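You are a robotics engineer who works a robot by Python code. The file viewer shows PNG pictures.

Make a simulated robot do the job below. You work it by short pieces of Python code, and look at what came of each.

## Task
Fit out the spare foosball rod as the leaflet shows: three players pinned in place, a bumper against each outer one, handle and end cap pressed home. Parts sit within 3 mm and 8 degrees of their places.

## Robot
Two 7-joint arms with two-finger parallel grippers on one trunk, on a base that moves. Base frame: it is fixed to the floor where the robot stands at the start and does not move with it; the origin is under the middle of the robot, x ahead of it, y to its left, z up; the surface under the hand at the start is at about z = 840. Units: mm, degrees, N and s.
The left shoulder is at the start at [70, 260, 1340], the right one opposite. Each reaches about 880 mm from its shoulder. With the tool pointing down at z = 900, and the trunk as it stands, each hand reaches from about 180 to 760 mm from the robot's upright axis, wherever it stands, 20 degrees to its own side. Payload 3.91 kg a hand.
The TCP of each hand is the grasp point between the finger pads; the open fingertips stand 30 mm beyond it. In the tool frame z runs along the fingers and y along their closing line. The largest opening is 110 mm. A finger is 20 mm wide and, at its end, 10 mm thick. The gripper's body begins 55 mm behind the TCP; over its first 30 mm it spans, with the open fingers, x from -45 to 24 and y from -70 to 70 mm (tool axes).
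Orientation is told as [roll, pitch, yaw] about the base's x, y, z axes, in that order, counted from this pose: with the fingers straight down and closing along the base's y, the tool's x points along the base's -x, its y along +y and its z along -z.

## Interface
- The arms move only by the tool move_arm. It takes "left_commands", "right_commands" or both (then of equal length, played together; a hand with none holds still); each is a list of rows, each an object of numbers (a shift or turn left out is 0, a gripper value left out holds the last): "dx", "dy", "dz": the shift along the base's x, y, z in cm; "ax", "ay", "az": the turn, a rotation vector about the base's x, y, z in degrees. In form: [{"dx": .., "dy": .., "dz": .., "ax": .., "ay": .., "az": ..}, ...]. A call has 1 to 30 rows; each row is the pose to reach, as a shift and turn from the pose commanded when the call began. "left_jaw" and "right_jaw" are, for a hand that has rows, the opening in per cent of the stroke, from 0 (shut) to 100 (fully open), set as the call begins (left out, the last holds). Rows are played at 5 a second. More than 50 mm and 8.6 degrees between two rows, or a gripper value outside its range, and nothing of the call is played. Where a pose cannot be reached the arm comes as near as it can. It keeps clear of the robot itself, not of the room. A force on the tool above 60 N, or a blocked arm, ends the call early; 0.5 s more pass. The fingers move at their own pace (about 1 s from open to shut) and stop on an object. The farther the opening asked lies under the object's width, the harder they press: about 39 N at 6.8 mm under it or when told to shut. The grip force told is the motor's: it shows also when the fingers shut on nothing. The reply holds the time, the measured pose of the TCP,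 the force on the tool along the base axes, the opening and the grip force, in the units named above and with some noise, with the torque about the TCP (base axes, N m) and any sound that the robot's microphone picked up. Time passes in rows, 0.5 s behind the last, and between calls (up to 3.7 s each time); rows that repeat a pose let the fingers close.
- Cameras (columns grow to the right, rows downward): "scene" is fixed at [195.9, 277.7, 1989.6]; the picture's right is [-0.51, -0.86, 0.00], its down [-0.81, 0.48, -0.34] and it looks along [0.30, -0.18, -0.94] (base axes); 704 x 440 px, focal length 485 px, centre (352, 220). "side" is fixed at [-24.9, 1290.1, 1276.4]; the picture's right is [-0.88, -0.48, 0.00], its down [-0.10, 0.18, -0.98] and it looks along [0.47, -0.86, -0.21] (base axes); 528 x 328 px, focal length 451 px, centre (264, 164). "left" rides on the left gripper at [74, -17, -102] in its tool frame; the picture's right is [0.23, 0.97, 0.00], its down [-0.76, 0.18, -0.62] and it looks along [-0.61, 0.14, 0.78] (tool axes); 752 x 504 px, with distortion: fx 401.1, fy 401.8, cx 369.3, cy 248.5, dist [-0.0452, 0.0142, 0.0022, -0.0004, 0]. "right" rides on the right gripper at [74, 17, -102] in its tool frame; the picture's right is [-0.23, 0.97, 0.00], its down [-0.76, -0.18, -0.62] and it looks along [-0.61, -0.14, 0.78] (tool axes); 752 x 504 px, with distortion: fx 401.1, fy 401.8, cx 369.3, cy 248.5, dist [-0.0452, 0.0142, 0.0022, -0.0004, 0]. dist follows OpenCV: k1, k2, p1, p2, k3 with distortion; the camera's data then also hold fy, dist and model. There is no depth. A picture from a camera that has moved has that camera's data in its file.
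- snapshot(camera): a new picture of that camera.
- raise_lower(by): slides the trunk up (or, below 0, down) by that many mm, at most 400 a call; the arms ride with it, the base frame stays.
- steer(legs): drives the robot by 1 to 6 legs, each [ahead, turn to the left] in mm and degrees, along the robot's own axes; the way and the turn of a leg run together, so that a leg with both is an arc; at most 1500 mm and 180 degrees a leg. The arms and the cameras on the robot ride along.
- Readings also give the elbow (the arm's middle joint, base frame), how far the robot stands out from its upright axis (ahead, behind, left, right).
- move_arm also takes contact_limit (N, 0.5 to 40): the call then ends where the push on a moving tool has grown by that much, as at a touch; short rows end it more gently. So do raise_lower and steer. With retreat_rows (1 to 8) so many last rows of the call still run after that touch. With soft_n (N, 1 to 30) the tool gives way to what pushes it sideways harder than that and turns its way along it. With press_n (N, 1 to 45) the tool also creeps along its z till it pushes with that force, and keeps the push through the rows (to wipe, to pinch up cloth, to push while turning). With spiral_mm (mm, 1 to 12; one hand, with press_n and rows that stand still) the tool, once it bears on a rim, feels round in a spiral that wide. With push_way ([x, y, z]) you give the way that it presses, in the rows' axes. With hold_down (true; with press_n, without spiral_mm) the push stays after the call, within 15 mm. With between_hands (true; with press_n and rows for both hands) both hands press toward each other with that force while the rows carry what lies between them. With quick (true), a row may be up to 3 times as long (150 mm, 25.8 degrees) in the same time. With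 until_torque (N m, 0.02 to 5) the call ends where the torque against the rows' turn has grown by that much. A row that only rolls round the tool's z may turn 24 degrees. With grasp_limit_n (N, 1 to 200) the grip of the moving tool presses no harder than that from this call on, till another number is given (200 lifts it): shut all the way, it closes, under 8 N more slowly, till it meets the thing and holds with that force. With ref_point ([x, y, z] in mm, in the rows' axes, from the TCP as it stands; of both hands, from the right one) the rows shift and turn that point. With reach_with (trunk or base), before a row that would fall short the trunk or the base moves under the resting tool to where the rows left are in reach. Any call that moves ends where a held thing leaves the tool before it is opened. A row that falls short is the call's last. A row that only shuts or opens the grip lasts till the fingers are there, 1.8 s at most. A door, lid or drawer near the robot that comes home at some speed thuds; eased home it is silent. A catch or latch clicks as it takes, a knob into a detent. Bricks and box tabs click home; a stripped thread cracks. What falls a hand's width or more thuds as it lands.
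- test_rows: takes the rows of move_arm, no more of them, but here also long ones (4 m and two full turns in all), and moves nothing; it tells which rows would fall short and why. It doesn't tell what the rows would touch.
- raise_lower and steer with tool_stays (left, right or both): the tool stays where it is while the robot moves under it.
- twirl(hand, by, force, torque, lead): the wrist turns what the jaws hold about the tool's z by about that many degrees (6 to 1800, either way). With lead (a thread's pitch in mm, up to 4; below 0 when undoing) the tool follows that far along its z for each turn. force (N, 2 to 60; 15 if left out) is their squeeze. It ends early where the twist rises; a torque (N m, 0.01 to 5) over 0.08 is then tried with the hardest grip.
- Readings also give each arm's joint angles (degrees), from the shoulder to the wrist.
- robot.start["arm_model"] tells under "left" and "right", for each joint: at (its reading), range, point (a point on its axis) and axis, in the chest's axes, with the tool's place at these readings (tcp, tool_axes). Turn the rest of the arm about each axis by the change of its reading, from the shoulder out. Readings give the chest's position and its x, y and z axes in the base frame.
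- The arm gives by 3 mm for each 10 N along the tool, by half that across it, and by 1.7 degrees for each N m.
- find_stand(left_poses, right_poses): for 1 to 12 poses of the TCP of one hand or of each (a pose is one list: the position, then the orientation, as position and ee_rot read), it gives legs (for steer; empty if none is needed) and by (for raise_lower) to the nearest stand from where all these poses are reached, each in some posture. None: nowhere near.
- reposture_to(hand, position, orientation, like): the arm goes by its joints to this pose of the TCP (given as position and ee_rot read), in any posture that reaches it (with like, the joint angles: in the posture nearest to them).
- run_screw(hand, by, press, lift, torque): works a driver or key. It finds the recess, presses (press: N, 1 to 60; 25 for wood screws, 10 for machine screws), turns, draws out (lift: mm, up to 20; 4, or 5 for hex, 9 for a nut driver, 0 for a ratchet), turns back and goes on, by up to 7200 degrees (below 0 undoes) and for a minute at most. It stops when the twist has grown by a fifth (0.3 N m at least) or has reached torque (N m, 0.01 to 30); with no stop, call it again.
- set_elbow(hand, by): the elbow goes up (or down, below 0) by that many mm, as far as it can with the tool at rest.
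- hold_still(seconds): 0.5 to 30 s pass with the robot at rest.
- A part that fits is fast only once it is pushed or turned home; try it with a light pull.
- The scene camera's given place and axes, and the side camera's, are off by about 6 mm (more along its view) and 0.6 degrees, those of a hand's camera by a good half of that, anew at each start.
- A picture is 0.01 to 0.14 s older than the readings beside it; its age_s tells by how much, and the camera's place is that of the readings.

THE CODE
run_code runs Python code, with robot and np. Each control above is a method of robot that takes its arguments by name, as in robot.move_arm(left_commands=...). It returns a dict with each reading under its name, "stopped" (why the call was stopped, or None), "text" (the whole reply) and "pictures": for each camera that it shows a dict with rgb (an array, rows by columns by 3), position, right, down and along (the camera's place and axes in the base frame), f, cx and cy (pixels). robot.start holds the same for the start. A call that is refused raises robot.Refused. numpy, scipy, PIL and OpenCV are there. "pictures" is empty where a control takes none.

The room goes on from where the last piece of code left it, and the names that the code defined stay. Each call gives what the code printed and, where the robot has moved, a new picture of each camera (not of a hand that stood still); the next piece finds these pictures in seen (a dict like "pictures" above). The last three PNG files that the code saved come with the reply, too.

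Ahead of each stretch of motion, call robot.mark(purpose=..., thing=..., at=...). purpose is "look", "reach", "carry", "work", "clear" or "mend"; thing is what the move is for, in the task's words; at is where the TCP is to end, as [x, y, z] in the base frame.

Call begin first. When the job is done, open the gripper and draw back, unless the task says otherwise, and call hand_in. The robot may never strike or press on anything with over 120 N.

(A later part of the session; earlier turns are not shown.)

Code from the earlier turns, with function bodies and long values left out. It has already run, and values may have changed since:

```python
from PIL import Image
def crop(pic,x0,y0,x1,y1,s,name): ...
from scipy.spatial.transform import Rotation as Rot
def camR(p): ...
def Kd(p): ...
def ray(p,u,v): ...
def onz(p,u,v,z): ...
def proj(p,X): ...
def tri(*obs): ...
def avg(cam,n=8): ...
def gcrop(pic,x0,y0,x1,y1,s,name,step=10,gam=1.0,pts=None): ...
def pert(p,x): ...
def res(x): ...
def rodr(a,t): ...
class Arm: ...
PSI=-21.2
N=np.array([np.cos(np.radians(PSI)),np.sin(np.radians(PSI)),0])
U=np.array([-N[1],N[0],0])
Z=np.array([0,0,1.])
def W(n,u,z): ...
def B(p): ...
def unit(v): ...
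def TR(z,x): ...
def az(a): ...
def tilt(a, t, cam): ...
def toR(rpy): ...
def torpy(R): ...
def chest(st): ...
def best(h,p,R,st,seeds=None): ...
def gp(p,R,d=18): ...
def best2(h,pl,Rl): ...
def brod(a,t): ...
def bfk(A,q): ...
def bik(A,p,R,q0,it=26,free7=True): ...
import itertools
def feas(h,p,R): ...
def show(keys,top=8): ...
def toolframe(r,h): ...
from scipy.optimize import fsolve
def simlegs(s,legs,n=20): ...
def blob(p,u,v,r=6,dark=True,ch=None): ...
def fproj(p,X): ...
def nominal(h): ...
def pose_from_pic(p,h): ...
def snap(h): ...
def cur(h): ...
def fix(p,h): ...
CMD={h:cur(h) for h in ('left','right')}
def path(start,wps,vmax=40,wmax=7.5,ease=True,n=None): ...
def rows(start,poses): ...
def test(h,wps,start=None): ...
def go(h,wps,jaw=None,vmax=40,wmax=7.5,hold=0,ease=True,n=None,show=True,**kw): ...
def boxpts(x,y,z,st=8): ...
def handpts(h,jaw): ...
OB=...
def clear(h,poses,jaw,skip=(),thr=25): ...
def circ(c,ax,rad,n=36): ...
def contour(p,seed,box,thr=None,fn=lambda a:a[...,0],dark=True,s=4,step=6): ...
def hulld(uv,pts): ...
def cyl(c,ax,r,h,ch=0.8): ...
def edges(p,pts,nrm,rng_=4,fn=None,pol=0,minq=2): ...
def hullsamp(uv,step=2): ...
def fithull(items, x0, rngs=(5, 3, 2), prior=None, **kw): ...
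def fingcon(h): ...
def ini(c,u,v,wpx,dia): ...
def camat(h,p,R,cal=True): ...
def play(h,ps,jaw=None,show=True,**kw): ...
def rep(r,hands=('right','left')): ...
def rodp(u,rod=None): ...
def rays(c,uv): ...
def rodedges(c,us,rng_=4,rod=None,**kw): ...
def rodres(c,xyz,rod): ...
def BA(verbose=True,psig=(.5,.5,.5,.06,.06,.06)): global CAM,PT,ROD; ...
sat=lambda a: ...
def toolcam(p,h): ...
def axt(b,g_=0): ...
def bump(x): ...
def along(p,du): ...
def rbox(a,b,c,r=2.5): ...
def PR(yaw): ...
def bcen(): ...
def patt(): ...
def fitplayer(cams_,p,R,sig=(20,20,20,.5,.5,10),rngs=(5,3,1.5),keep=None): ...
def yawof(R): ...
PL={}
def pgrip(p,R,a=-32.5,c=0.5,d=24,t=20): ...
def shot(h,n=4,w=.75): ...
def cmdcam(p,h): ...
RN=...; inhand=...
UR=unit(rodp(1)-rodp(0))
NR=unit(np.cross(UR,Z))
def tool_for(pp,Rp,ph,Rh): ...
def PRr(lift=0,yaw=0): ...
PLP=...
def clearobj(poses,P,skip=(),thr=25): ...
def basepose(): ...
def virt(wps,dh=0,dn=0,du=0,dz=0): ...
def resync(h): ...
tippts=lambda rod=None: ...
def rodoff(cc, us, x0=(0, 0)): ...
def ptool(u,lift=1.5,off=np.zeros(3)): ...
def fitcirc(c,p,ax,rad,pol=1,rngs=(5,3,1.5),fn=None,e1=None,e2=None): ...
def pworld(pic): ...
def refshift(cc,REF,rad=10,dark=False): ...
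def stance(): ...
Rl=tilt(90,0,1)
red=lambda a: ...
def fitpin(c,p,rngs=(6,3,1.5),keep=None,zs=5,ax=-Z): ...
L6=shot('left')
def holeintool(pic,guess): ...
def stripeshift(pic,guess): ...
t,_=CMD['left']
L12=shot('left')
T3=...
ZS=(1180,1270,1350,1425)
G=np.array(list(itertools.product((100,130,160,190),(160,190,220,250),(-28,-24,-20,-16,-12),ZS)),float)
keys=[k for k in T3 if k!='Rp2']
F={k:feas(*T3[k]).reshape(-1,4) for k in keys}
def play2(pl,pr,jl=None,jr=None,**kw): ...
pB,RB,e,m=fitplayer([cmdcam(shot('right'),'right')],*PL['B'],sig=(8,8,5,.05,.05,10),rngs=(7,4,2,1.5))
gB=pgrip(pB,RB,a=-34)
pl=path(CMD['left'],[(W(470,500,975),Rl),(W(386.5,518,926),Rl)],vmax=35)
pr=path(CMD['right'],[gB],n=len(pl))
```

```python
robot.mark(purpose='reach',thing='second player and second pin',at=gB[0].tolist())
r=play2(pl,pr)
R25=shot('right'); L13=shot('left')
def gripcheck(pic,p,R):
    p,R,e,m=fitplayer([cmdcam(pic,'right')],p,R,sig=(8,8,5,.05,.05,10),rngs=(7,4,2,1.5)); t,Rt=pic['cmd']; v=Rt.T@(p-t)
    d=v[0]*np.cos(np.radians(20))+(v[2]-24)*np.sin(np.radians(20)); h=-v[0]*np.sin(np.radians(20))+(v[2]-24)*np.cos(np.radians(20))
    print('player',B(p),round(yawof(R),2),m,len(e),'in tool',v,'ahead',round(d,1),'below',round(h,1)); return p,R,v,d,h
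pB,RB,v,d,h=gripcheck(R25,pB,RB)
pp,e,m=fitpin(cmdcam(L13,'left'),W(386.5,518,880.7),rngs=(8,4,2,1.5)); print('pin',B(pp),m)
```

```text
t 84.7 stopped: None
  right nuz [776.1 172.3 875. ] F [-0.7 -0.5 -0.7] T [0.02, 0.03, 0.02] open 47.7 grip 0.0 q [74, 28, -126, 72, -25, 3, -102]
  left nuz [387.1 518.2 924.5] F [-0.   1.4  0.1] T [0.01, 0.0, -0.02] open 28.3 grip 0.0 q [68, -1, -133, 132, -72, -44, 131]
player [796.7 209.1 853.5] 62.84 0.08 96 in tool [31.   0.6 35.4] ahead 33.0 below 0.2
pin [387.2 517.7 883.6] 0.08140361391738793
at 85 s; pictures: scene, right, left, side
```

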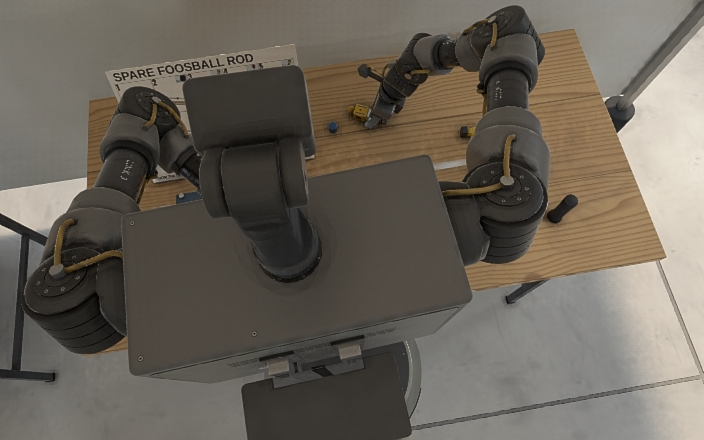

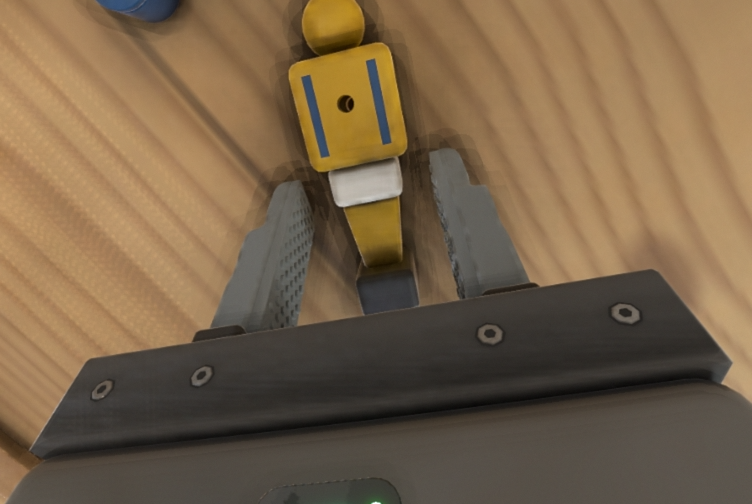

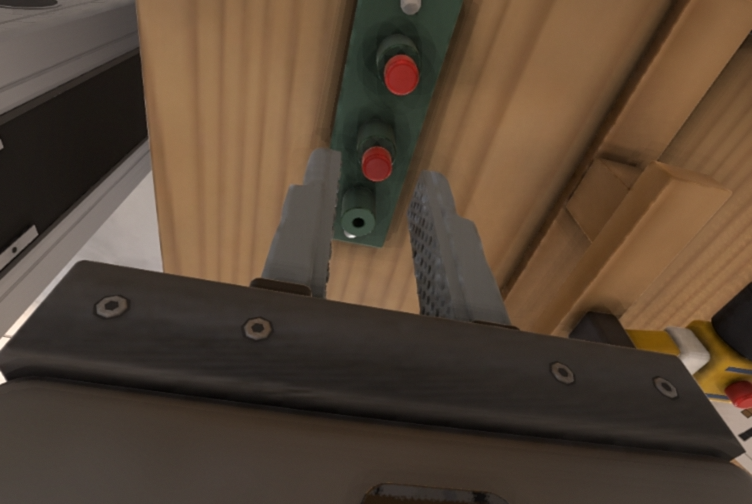

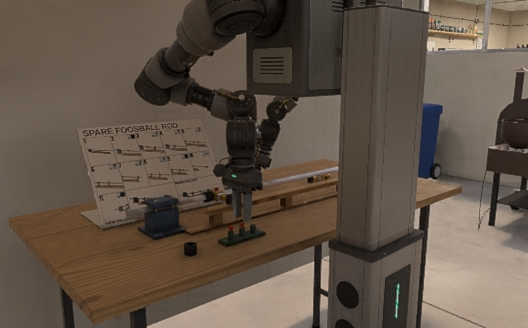

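```python
pp,e,m=fitpin(cmdcam(L13,'left'),W(387.2,517.2,882),zs=.05); print('pin',B(pp),m)
gp2=(W(pp@N,pp@U,904.3),Rl)
r=play2(path(CMD['left'],[gp2],n=4),[CMD['right']]*4,jr=0)
L14=shot('left'); p2_,e,m=fitpin(toolcam(L14,'left'),np.array([0,0,23.]),ax=Z); print('pin in tool',p2_,m)
R26=shot('right'); ph,Rh,e,m=inhand(R26,'right',v,RN); print(np.round(ph,2).tolist(),np.round(Rot.from_matrix(RN.T@Rh).as_rotvec(degrees=True),2).tolist(),m,len(e))
if abs(p2_[1])<1.6 and abs(p2_[0])<3 and 20.5<p2_[2]<24.5:
    r=go('left',[(gp2[0]+Rl@np.array([0,p2_[1]*.7,0]),Rl)],jaw=0,hold=3)
```

```text
pin [387.4 517.  882. ] 0.14564206328486762
t 85.8 stopped: None
  right nuz [776.3 171.9 874.7] F [-0.2  0.6  0.9] T [0.02, -0.0, 0.0] open 23.8 grip 38.9 q [74, 28, -126, 72, -25, 3, -102]
  left nuz [387.3 516.1 902.8] F [ 0.  -0.6 -1.1] T [-0.01, -0.01, 0.01] open 28.3 grip 0.0 q [66, 2, -133, 128, -70, -45, 124]
pin in tool [-0.4  0.4 21.6] 0.1710795960199505
[31.65, -0.02, 35.15] [-0.19, -0.27, -0.07] 0.07 96
t 87.2 stopped: None
  left nuz [387.3 516.  902.7] Fm [-0.2 -0.1 -0.1] T [0.02, -0.0, -0.01] open 10.5 grip 38.9 q [66, 2, -133, 128, -70, -45, 124]
  cam-pose [387.5 517.1 903.2] err [-0.2  0.2 -1.1] [0.1, 0.0, 0.01]
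at 87 s; pictures: scene, right, left, side
```

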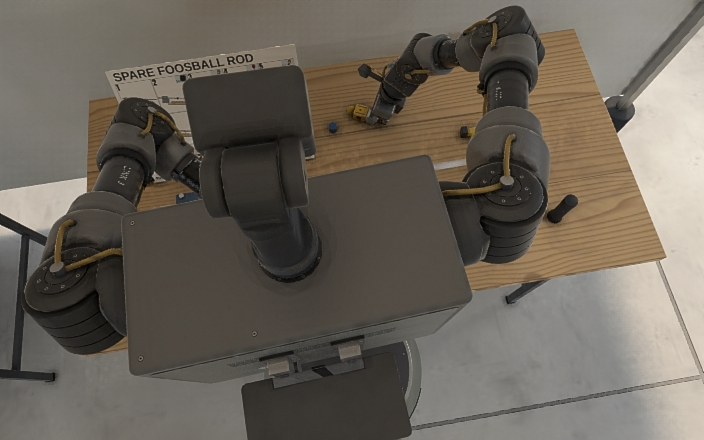

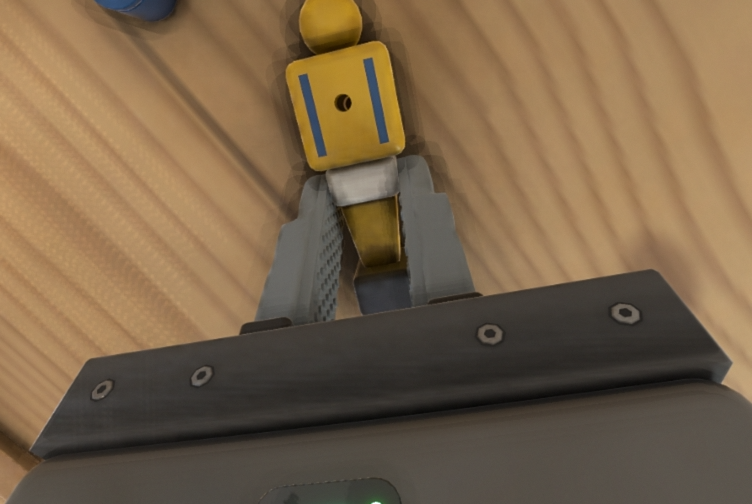

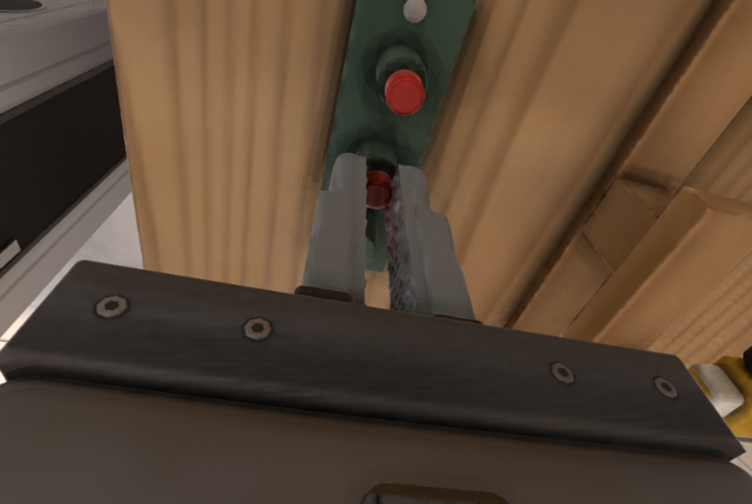

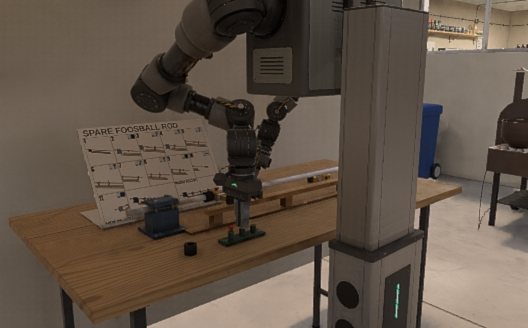

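```python
def ptool(u,lift=1.5,off=np.zeros(3)): return tool_for(rodp(u)+off,PRr(lift),ph,Rh)
off=W(-1.3,0,1.4)
t0_,Rt0=CMD['right']
wpr=[(t0_+W(-8,-15,65),Rt0),tool_for(W(640,-140,955),PRr(1.5,12),ph,Rh),ptool(-192,1.5,off+14*Z),ptool(-180,1.5,off)]
pr=path(CMD['right'],wpr); clear('right',pr,24); clearobj(path(CMD['right'],wpr,vmax=10),PLP@Rh.T+ph)
tl=CMD['left'][0]; pl=path(CMD['left'],[(tl+36*Z,Rl)],vmax=13,ease=False); pl+=path(pl[-1],[(W(460,540,1000),Rl)],vmax=25)
test('right',wpr+[ptool(u,2,off) for u in (-100,0,100,200,290)]); test('left',[pl[2],pl[-1]]); print(len(pl),len(pr))
```

```text
near: {('finger', 'rod'): (17.1, 15)} of 16
load near: {'table': (8.7, 0), 'rod': (11.0, 59)}
every row is in reach
every row is in reach
8 16
at 87 s; pictures: scene, side
```

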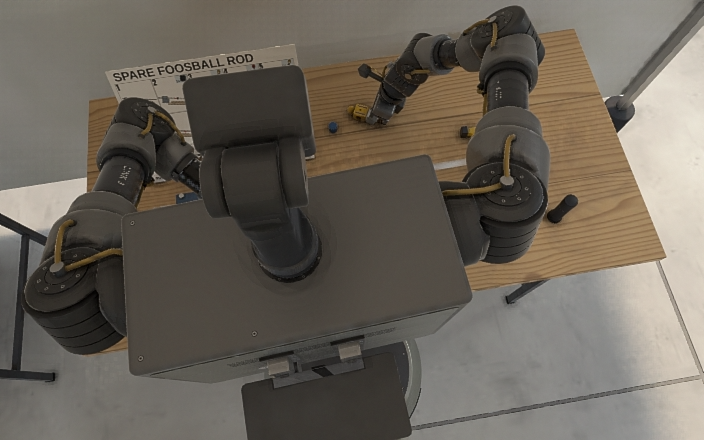

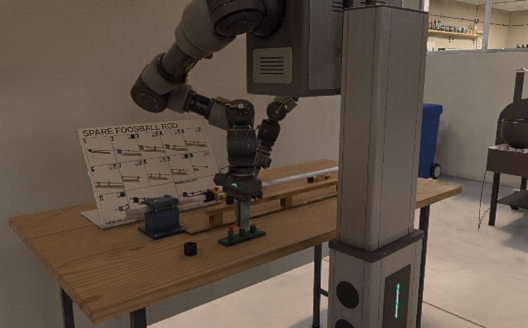

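```python
robot.mark(purpose='carry',thing='second player',at=wpr[-1][0].tolist())
r=play2(pl,pr)
R27=shot('right'); ph,Rh,e,m=inhand(R27,'right',ph,Rh); print(np.round(ph,2).tolist(),np.round(Rot.from_matrix(RN.T@Rh).as_rotvec(degrees=True),2).tolist(),m,len(e))
cc=cmdcam(R27,'right'); x,e=rodoff(cc,np.arange(-147,-70,2.),(-1.3,0)); print('rod offset',x,len(e),'meas-cmd',B(R27['meas'][0]-R27['cmd'][0])); gcrop(R27,0,30,420,230,3,'a.png',pts=e,step=20)
if not r['stopped'] and abs(x[0]+1.3)<2.5:
    off=W(x[0],0,1.4)
    robot.mark(purpose='work',thing='second player onto the rod',at=ptool(-125,1.5,off)[0].tolist())
    r=go('right',[ptool(-173,1.5,off),ptool(-125,1.5,off)],vmax=7,ease=False,hold=2,contact_limit=12)
```

```text
t 90.9 stopped: None
  right nuz [ 533.5 -181.8  931.7] F [ 0.4 -0.8 -0.2] T [-0.01, 0.02, 0.0] open 23.8 grip 39.3 q [70, 87, -125, 106, -18, -17, -81]
  left nuz [459.2 538.2 999.3] F [-0.3 -0.3 -0.1] T [-0.02, -0.01, 0.0] open 10.5 grip 39.5 q [83, 10, -124, 138, -69, -30, 122]
[31.68, -0.04, 35.18] [-0.13, -0.38, -0.09] 0.11 96
rod offset [-1.4 -1.3] 43 meas-cmd [-1.4 -2.  -1.5]
t 93.6 stopped: None
  right nuz [ 534.2 -128.2  932.6] Fm [ 0.9  0.1 -0.1] T [0.0, -0.03, -0.02] open 23.8 grip 39.0 q [69, 84, -124, 113, -19, -27, -76]
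  cam-pose [ 535.  -127.2  933.5] err [ 0.4 -2.2  0.2] [-0.0, -0.19, 0.11]
at 94 s; pictures: scene, right, left, side, a.png
```

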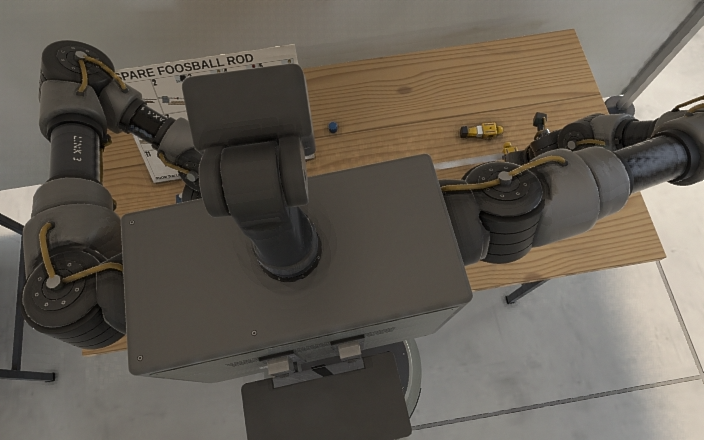

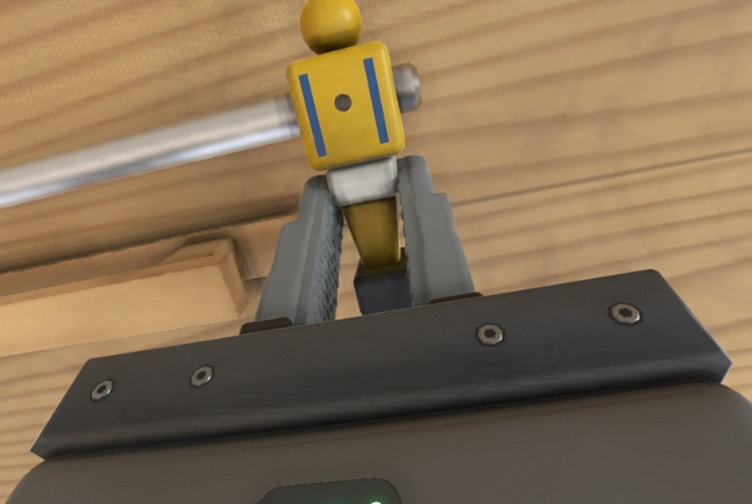

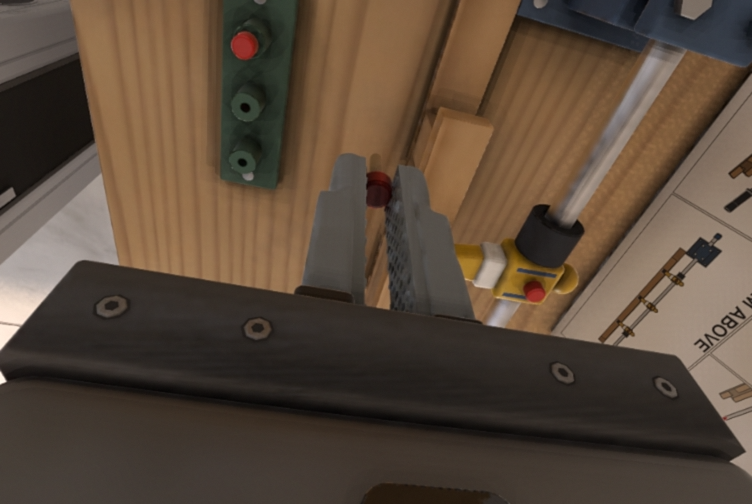

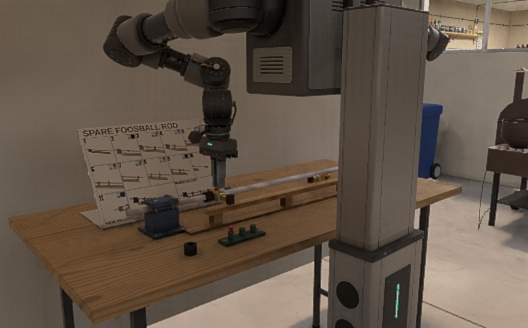

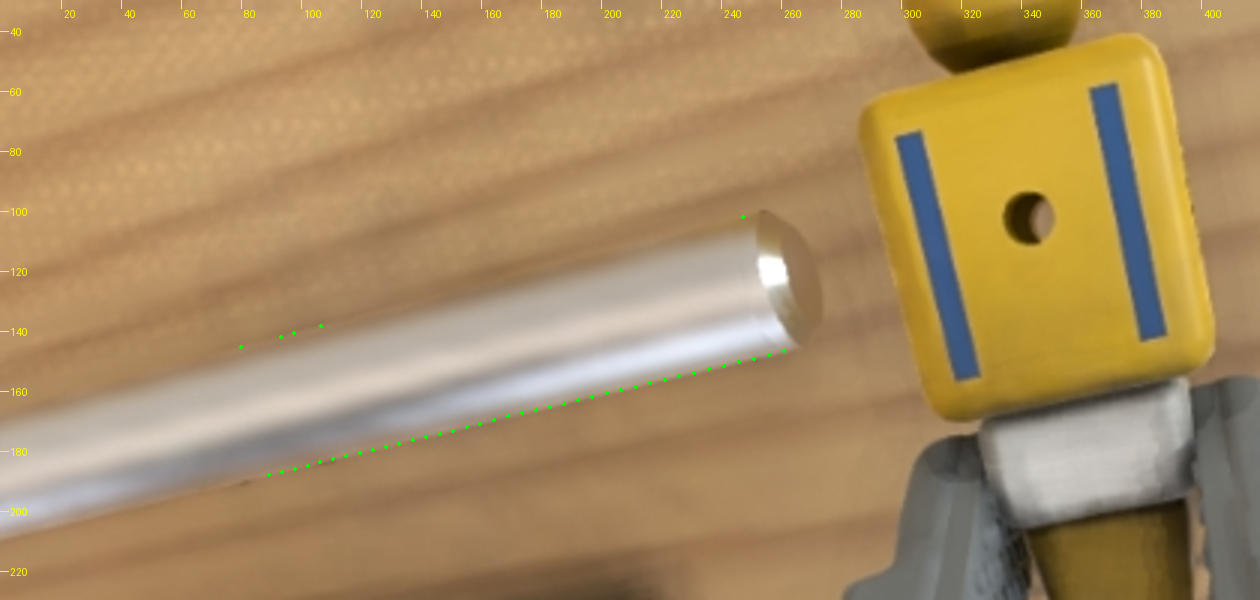

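```python
def finish_player(uh,off,name):
    global ph,Rh
    robot.mark(purpose='carry',thing=name+' along the rod',at=ptool(uh,0,off)[0].tolist())
    r=go('right',[ptool(-100,2.5,off),ptool(uh-90,2.5,off),ptool(uh-25,1.0,off)],vmax=20,hold=2)
    if r['stopped']: return
    Ra=shot('right'); cc=cmdcam(Ra,'right'); ph,Rh,e,m=inhand(Ra,'right',ph,Rh); pw,Rw=pworld(Ra)
    hc,rr,e=fitcirc(cc,pw+Z*6.7+UR*25,Z,2.65,pol=0,rngs=(7,3,1.5)); print('player',B(pw),'hole',B(hc),round(rr,2),len(e),'to go',round((hc-pw)@UR,2))
    gcrop(Ra,200,40,420,200,4,'a.png',pts=e,gam=.9)
    if abs((hc-pw)@UR-25)>3 or len(e)<24: return
    o2=off+NR*((hc-pw)@NR)*.5
    r=go('right',[ptool(hc@U,.4,o2)],vmax=6,hold=2)
    Rb_=shot('right'); gcrop(Rb_,325,85,360,120,25,'b.png',gam=.6); return Ra,Rb_,hc
out=finish_player(278.5,W(-.9,0,1.4),'second player')
```

```text
t 97.9 stopped: None
  right nuz [535.6 252.5 932.2] Fm [-1.6 -2.5  6. ] T [-0.03, -0.25, -0.11] open 23.8 grip 39.4 q [74, 6, -130, 124, -76, -52, 37]
  cam-pose [535.9 251.7 932.9] err [ 0.2 -1.8  0.6] [0.02, -0.43, -0.18]
player [576.9 253.5 909. ] hole [576.2 279.5 915.7] 2.72 32 to go 26.01
t 99.4 stopped: None
  right nuz [535.  277.9 931.9] Fm [ 0.9 -1.4  3.9] T [-0.0, -0.18, -0.04] open 23.8 grip 38.7 q [76, -1, -132, 121, -74, -49, 41]
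  cam-pose [536.1 279.3 931.4] err [ 0.9 -0.2 -0.5] [-0.04, -0.29, -0.42]
at 99 s; pictures: scene, right, side, a.png, b.png
```

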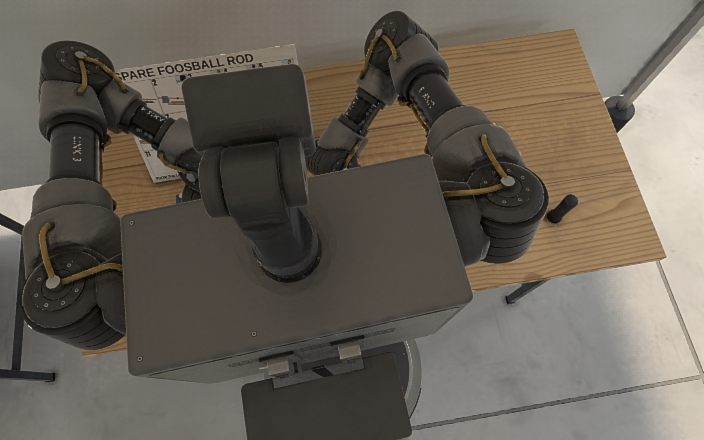

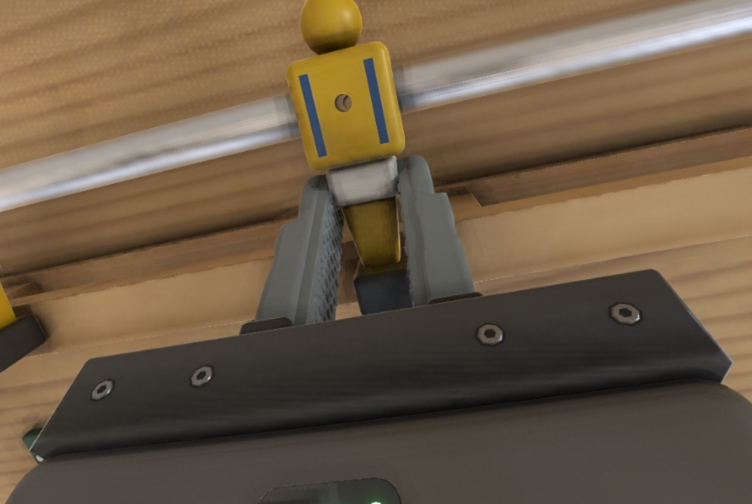

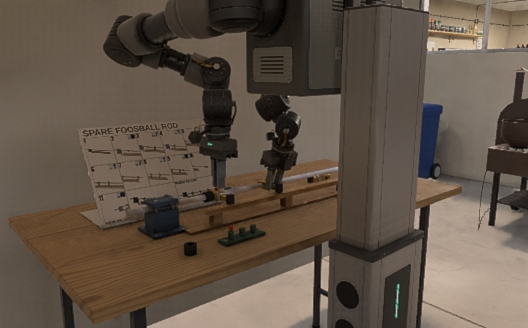

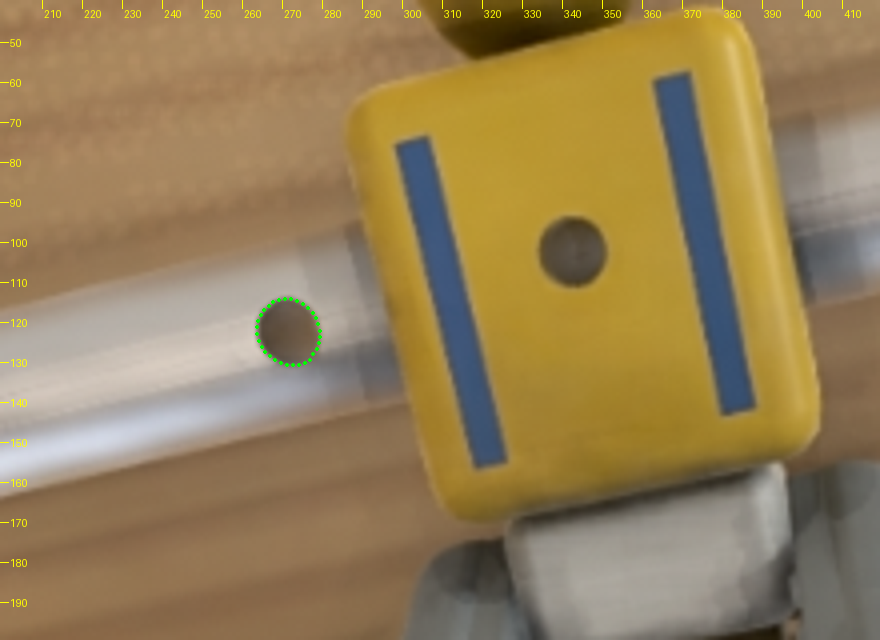

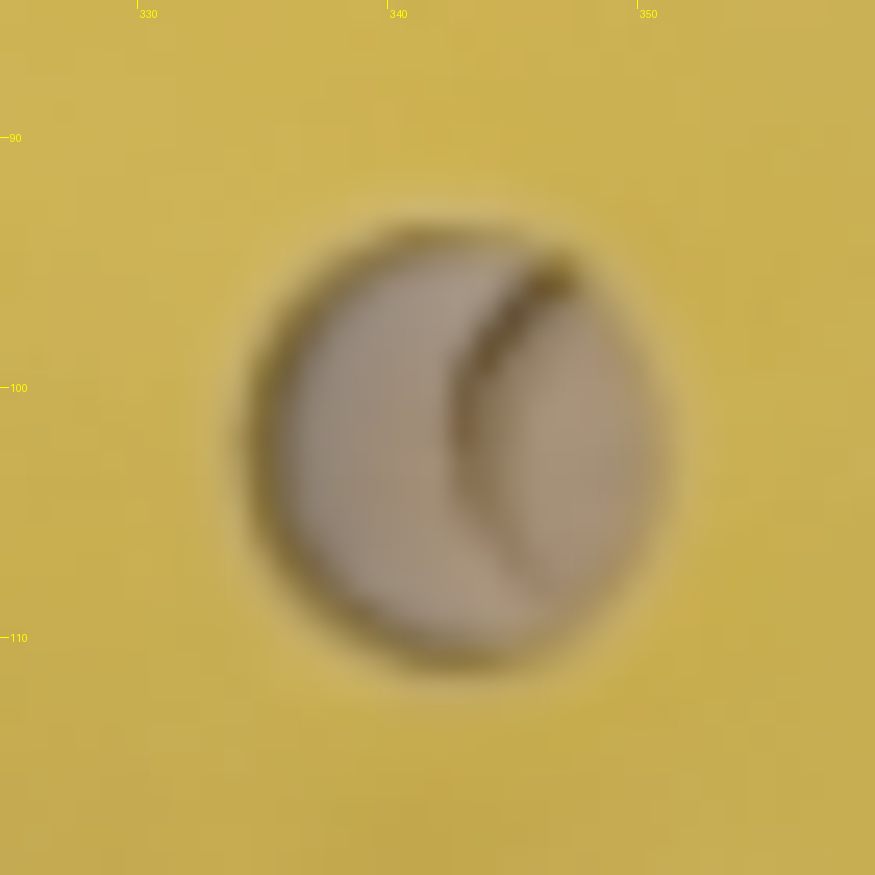

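```python
tgt=CMD['right']; OB['P2']=((504,614),(262,296),(895,931))
robot.mark(purpose='clear',thing='second player',at=(tgt[0]+W(0,-60,80)).tolist())
r=go('right',[(tgt[0]+.8*Z,tgt[1])],jaw=48,hold=1)
R28=shot('right'); gcrop(R28,325,85,360,120,25,'b.png',gam=.6)
st=stance(); print(st)
col=np.array([[-45,110],[-45,-110],[-250,110],[-250,-110]],float)
def coln(tr):
    h=np.radians(tr[:,2]); return (tr[:,0,None]+np.cos(h)[:,None]*col[:,0]-np.sin(h)[:,None]*col[:,1]).max()
tg=np.array([140,180,-15.])
for a in (50,60,70,80,90,100,110,120):
    f=lambda w: simlegs(st[:3],[(w[0],a),(w[1],tg[2]-st[2]-a)])[-1,:2]-tg[:2]
    w=fsolve(f,[-200,100]); tr=simlegs(st[:3],[(w[0],a),(w[1],tg[2]-st[2]-a)]); print('2 legs',a,w,round(coln(tr)),tr[:,0].min().round())
for a in (45,55,65):
  for s1 in (-60,-100):
    f=lambda w: simlegs(st[:3],[(s1,a),(w[0],0),(w[1],tg[2]-st[2]-a)])[-1,:2]-tg[:2]
    w=fsolve(f,[-200,100]); tr=simlegs(st[:3],[(s1,a),(w[0],0),(w[1],tg[2]-st[2]-a)]); print('3 legs',a,s1,w,round(coln(tr)),tr[:,0].min().round())
```

```text
t 100.8 stopped: None
  right nuz [534.  277.3 931.4] F [-0.1 -0.8 -0.2] T [0.01, -0.01, 0.01] open 48.0 grip 0.0 q [76, 0, -132, 121, -74, -50, 41]
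  cam-pose [534.1 278.1 931.2] err [-1.1 -1.4 -1.6] [-0.02, -0.4, 0.2]
(np.float64(189.50095554996335), np.float64(378.0820223488926), np.float64(2.6999999999999993), np.float64(1402.3666666666668))
2 legs 50 [-1150.6  1050.3] 125 -797.0
2 legs 60 [-1096.8   983.1] 125 -692.0
2 legs 70 [-1035.5   907.8] 125 -580.0
2 legs 80 [-966.5  824.1] 125 -465.0
2 legs 90 [-889.3  731.3] 125 -350.0
2 legs 100 [-803.6  628.9] 125 -249.0
2 legs 110 [-708.6  516.2] 125 -162.0
2 legs 120 [-604.   392.2] 188 -85.0
3 legs 45 -60 [-321.3  240.7] 188 -80.0
3 legs 45 -100 [-309.7  270.8] 152 -107.0
3 legs 55 -60 [-265.9  163.7] 209 -2.0
3 legs 55 -100 [-255.9  195.8] 175 -30.0
3 legs 65 -60 [-222.2   99. ] 228 59.0
3 legs 65 -100 [-213.4  132.7] 197 31.0
at 101 s; pictures: scene, right, side, b.png
```

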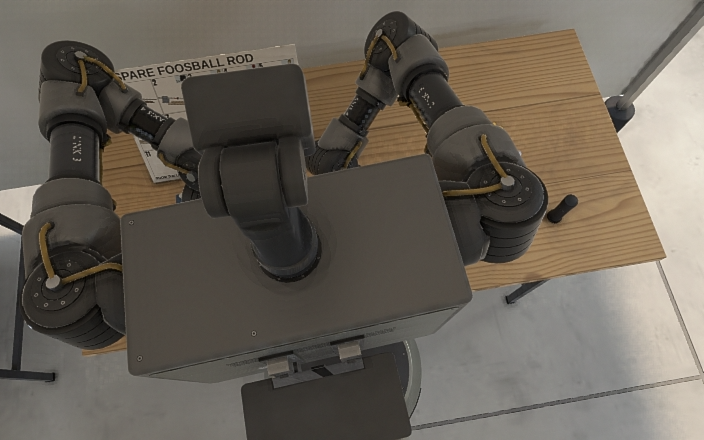

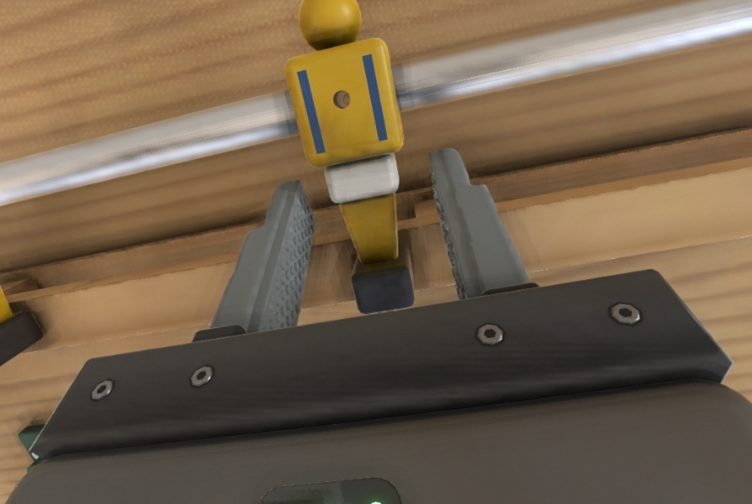

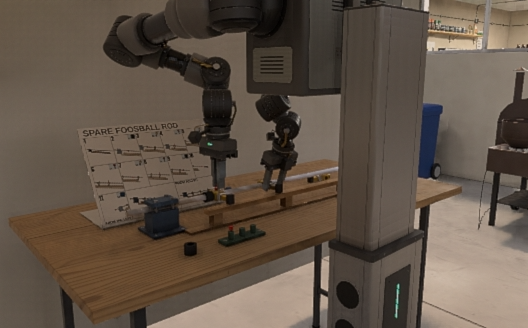

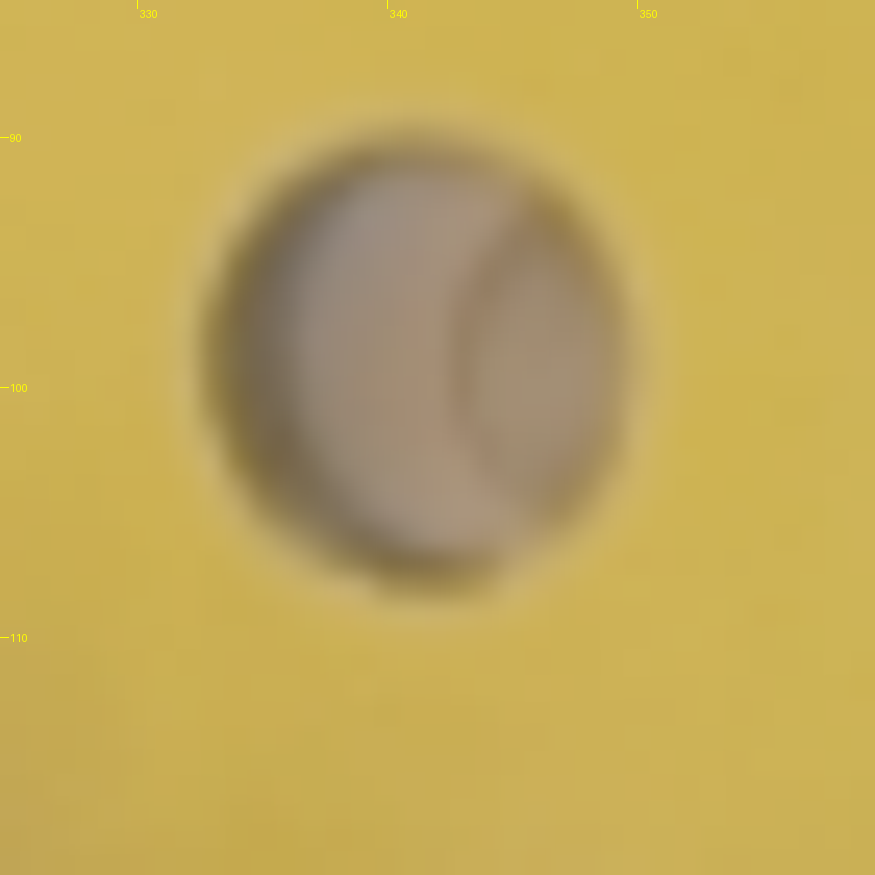

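```python
t,Rt=CMD['right']; wpr=[(t+W(0,0,45),Rt),(t+W(-10,-50,90),Rt)]
r=go('right',wpr,vmax=35)
a=65; s1=-60
f=lambda w: simlegs(st[:3],[(s1,a),(w[0],0),(w[1],tg[2]-st[2]-a)])[-1,:2]-tg[:2]
w=fsolve(f,[-200,100]); legs=[[s1,a],[float(w[0]),0],[float(w[1]),float(tg[2]-st[2]-a)]]; tr=simlegs(st[:3],legs); print(legs)
def ride(pose,s0,s1_):
    c0,R0_=chest((*s0[:3],0)); c1,R1_=chest((*s1_[:3],0)); return c1+R1_@R0_.T@(pose[0]-c0),R1_@R0_.T@pose[1]
for h,j in (('left',12),('right',48)):
    ps=[ride(CMD[h],st,s) for s in tr[::2]]; clear(h,ps,j,thr=70); print(h,B(ps[-1][0]))
clearobj([ride(CMD['left'],st,s) for s in tr],np.array([[0,0,55.]]),thr=50)
print('base to bench legs',[np.min(np.linalg.norm(tr[:,:2]-l,axis=1)) for l in ([347,-331],[347,820])])
```

```text
t 102.1 stopped: None
  right nuz [ 523.5  226.3 1021. ] F [ 0.3 -0.7  0.4] T [0.01, 0.0, 0.0] open 48.0 grip 0.0 q [90, -5, -140, 142, -76, -48, 62]
  cam-pose [ 524.4  227.1 1021.1] err [-0.9 -2.4 -1.6] [-0.07, -0.41, 0.02]
[[-60, 65], [-222.18044144198373, 0], [99.03159382443867, -82.7]]
near: {('finger', 'P1'): (65.8, 0), ('finger', 'P2'): (63.4, 29)} of 30
left [ 436.1  275.1 1000. ]
near: {('finger', 'P2'): (60.1, 2), ('finger', 'P1'): (60.1, 7)} of 30
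right [ 426.7  -42.1 1022.7]
load near: {}
base to bench legs [np.float64(551.3347440530122), np.float64(470.3708234457891)]
at 102 s; pictures: scene, right, side
```

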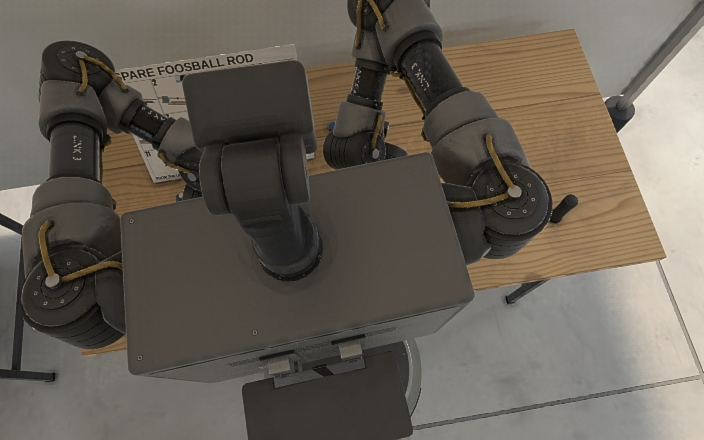

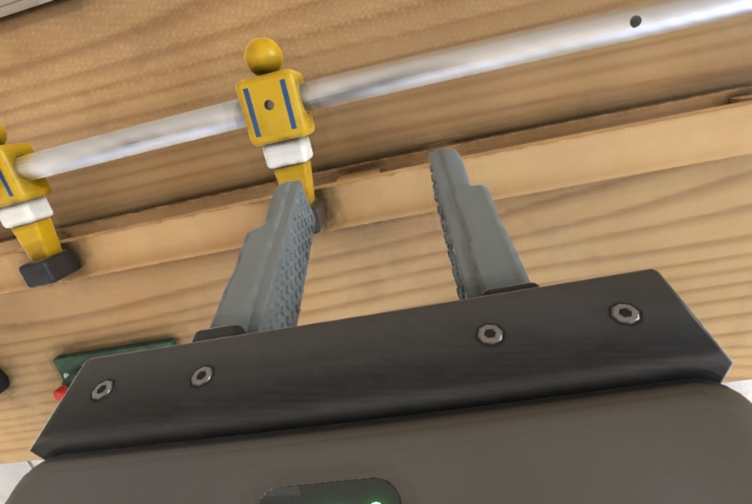

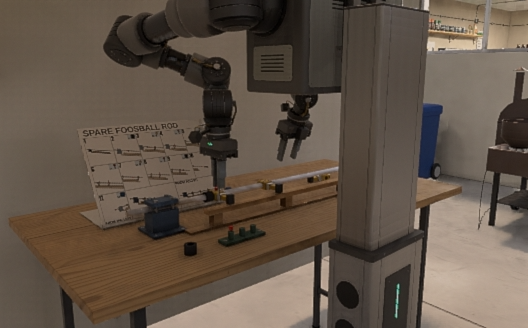

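```python
robot.mark(purpose='carry',thing='second pin',at=W(577.5,279,953).tolist())
r=rep(robot.steer(legs=legs)); print(r['robot x, y, heading'],B(np.array(r['chest position'])))
for h in CMD: resync(h)
BP=np.array(r['robot x, y, heading']); b=B(np.array(r['chest position'])); st=(b[0],b[1],BP[2]-PSI,b[2]); print(st)
pinpre2=(W(577,279.5,981),Rl)
test('left',[(W(520,279,1000),Rl),pinpre2,(W(577,279.5,950),Rl),(W(500,400,990),Rl),(W(387,555,935),Rl),(W(387,555,902),Rl),(W(387,555,940),Rl),(W(470,400,1000),Rl),(W(577,88,985),Rl),(W(577,88,950),Rl)])
gC=pgrip(*PL['C']); preC=(gC[0]+55*Z-10*gC[1][:,2],gC[1])
test('right',[(preC[0]+40*Z,preC[1]),preC,gC,(gC[0]+70*Z,gC[1]),ptool(-192,1.5,14*Z),ptool(-180),ptool(-50),ptool(50),ptool(100)])
```

```text
t 110.4 stopped: None
  right nuz [ 409.5  -66.1 1021.7] F [-0.5  0.   0.1] T [-0.01, -0.0, 0.01] open 48.0 grip 0.2 q [90, -4, -139, 142, -75, -48, 60]
  left nuz [445.8 251.2 998.6] F [ 0.4 -0.2 -0.5] T [0.02, 0.02, 0.0] open 10.5 grip 39.0 q [82, 10, -125, 137, -69, -31, 121]
[198.0, 119.7, -37.2] [ 141.4  184.9 1408.7]
(np.float64(141.42384140757267), np.float64(184.85244678263183), np.float64(-16.000000000000004), np.float64(1408.7))
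every row is in reach
right hand would fall short: row 4 (row 4: joint 3 at its end (1 is at the shoulder); short by 27.0 mm and 0.0 degrees; another posture of the arm reaches the last pose; with reach_with the robot looks for a place from which the rows are in reach)
at 110 s; pictures: scene, right, left, side
```

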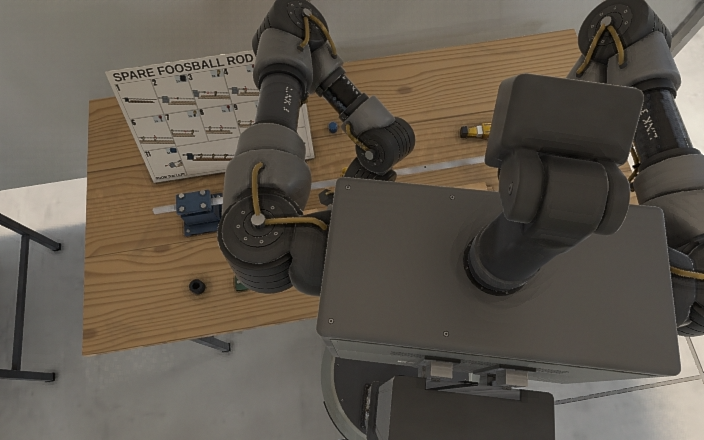

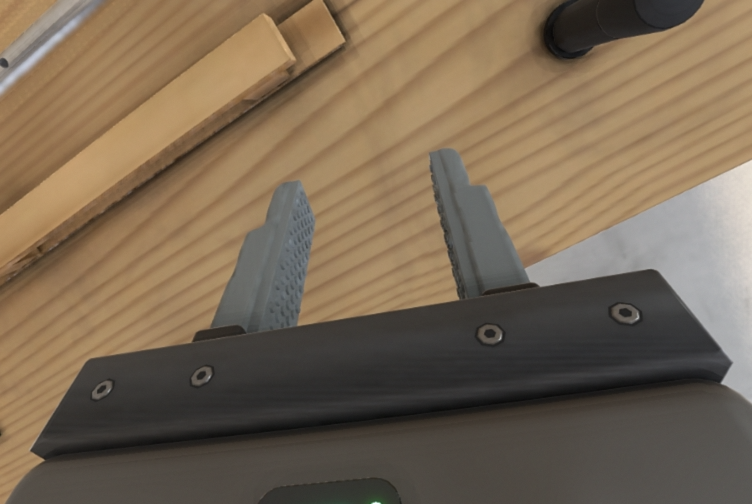

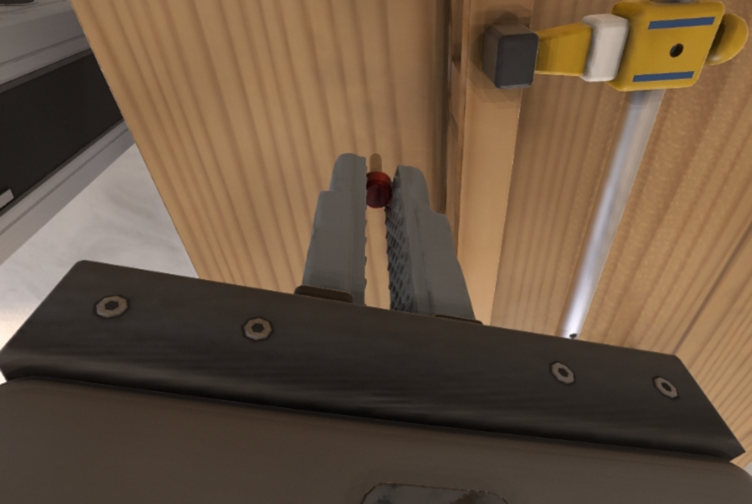

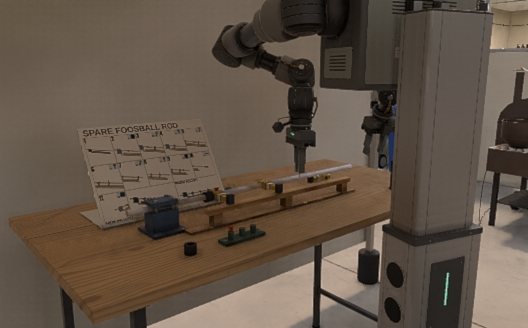

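```python
L15=shot('left',w=.5); R29=shot('right',w=.5)
def pininhand(pic,zt):
    ct=toolcam(pic,'left')
    x,E,m=fithull([(ct,lambda x:cyl(np.array([x[0],x[1],zt]),Z,6,8.7,1.),lambda e:(e[:,0]>368)&(e[:,1]<180))],[-.8,0],rngs=(3,2,1.5),pol=-1,fn=red); return x,E[0]
for p,zt in ((L6,22.8),(L15,22.0)): x,e=pininhand(p,zt); print(np.round(x,2).tolist())
a=Image.fromarray(L6['rgb']).crop((350,140,405,215)).resize((660,900),Image.BICUBIC); b=Image.fromarray(L15['rgb']).crop((350,140,405,215)).resize((660,900),Image.BICUBIC)
c_=Image.new('RGB',(1320,900)); c_.paste(a,(0,0)); c_.paste(b,(660,0)); c_.save('a.png')
cc=cmdcam(L15,'left'); p,R,e,m=fitplayer([cc],onz(cc,677,50.5,921)-12*Z,PRr(0),sig=(8,8,.5,.05,.05,.5),rngs=(4,2,1.5)); H2=p+12*Z; print(B(H2),m,len(e))
g_=(H2-Rl@np.array([-.7,.5,58.]),Rl)
robot.mark(purpose='carry',thing='second pin',at=g_[0].tolist())
r=go('left',[(g_[0]+W(-12,-3,14),Rl),g_],vmax=25,hold=1)
L16=shot('left'); h_,e,m=holeintool(L16,np.array([-.7,.5,58.])); print(h_,m,len(e))
gcrop(L16,335,105,415,215,8,'b.png',gam=.7,pts=np.r_[e,fproj(toolcam(L16,'left'),circ(h_,Z,2.65,16))])
```

```text
[-1.1, 0.02]
[-0.77, -0.01]
[576.8 277.7 921.1] 0.11 96
t 112.3 stopped: None
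  left nuz [576.  277.  979.3] F [-0.8  0.9 -0.5] T [0.02, 0.04, 0.02] open 10.5 grip 38.8 q [84, 28, -122, 117, -61, -20, 101]
  cam-pose [576.9 278.3 979.5] err [ 0.6 -0.1  0.4] [-0.06, 0.15, -0.3]
[-0.4 -0.1 58. ] 0.07 38
at 112 s; pictures: scene, left, side, a.png, b.png
```

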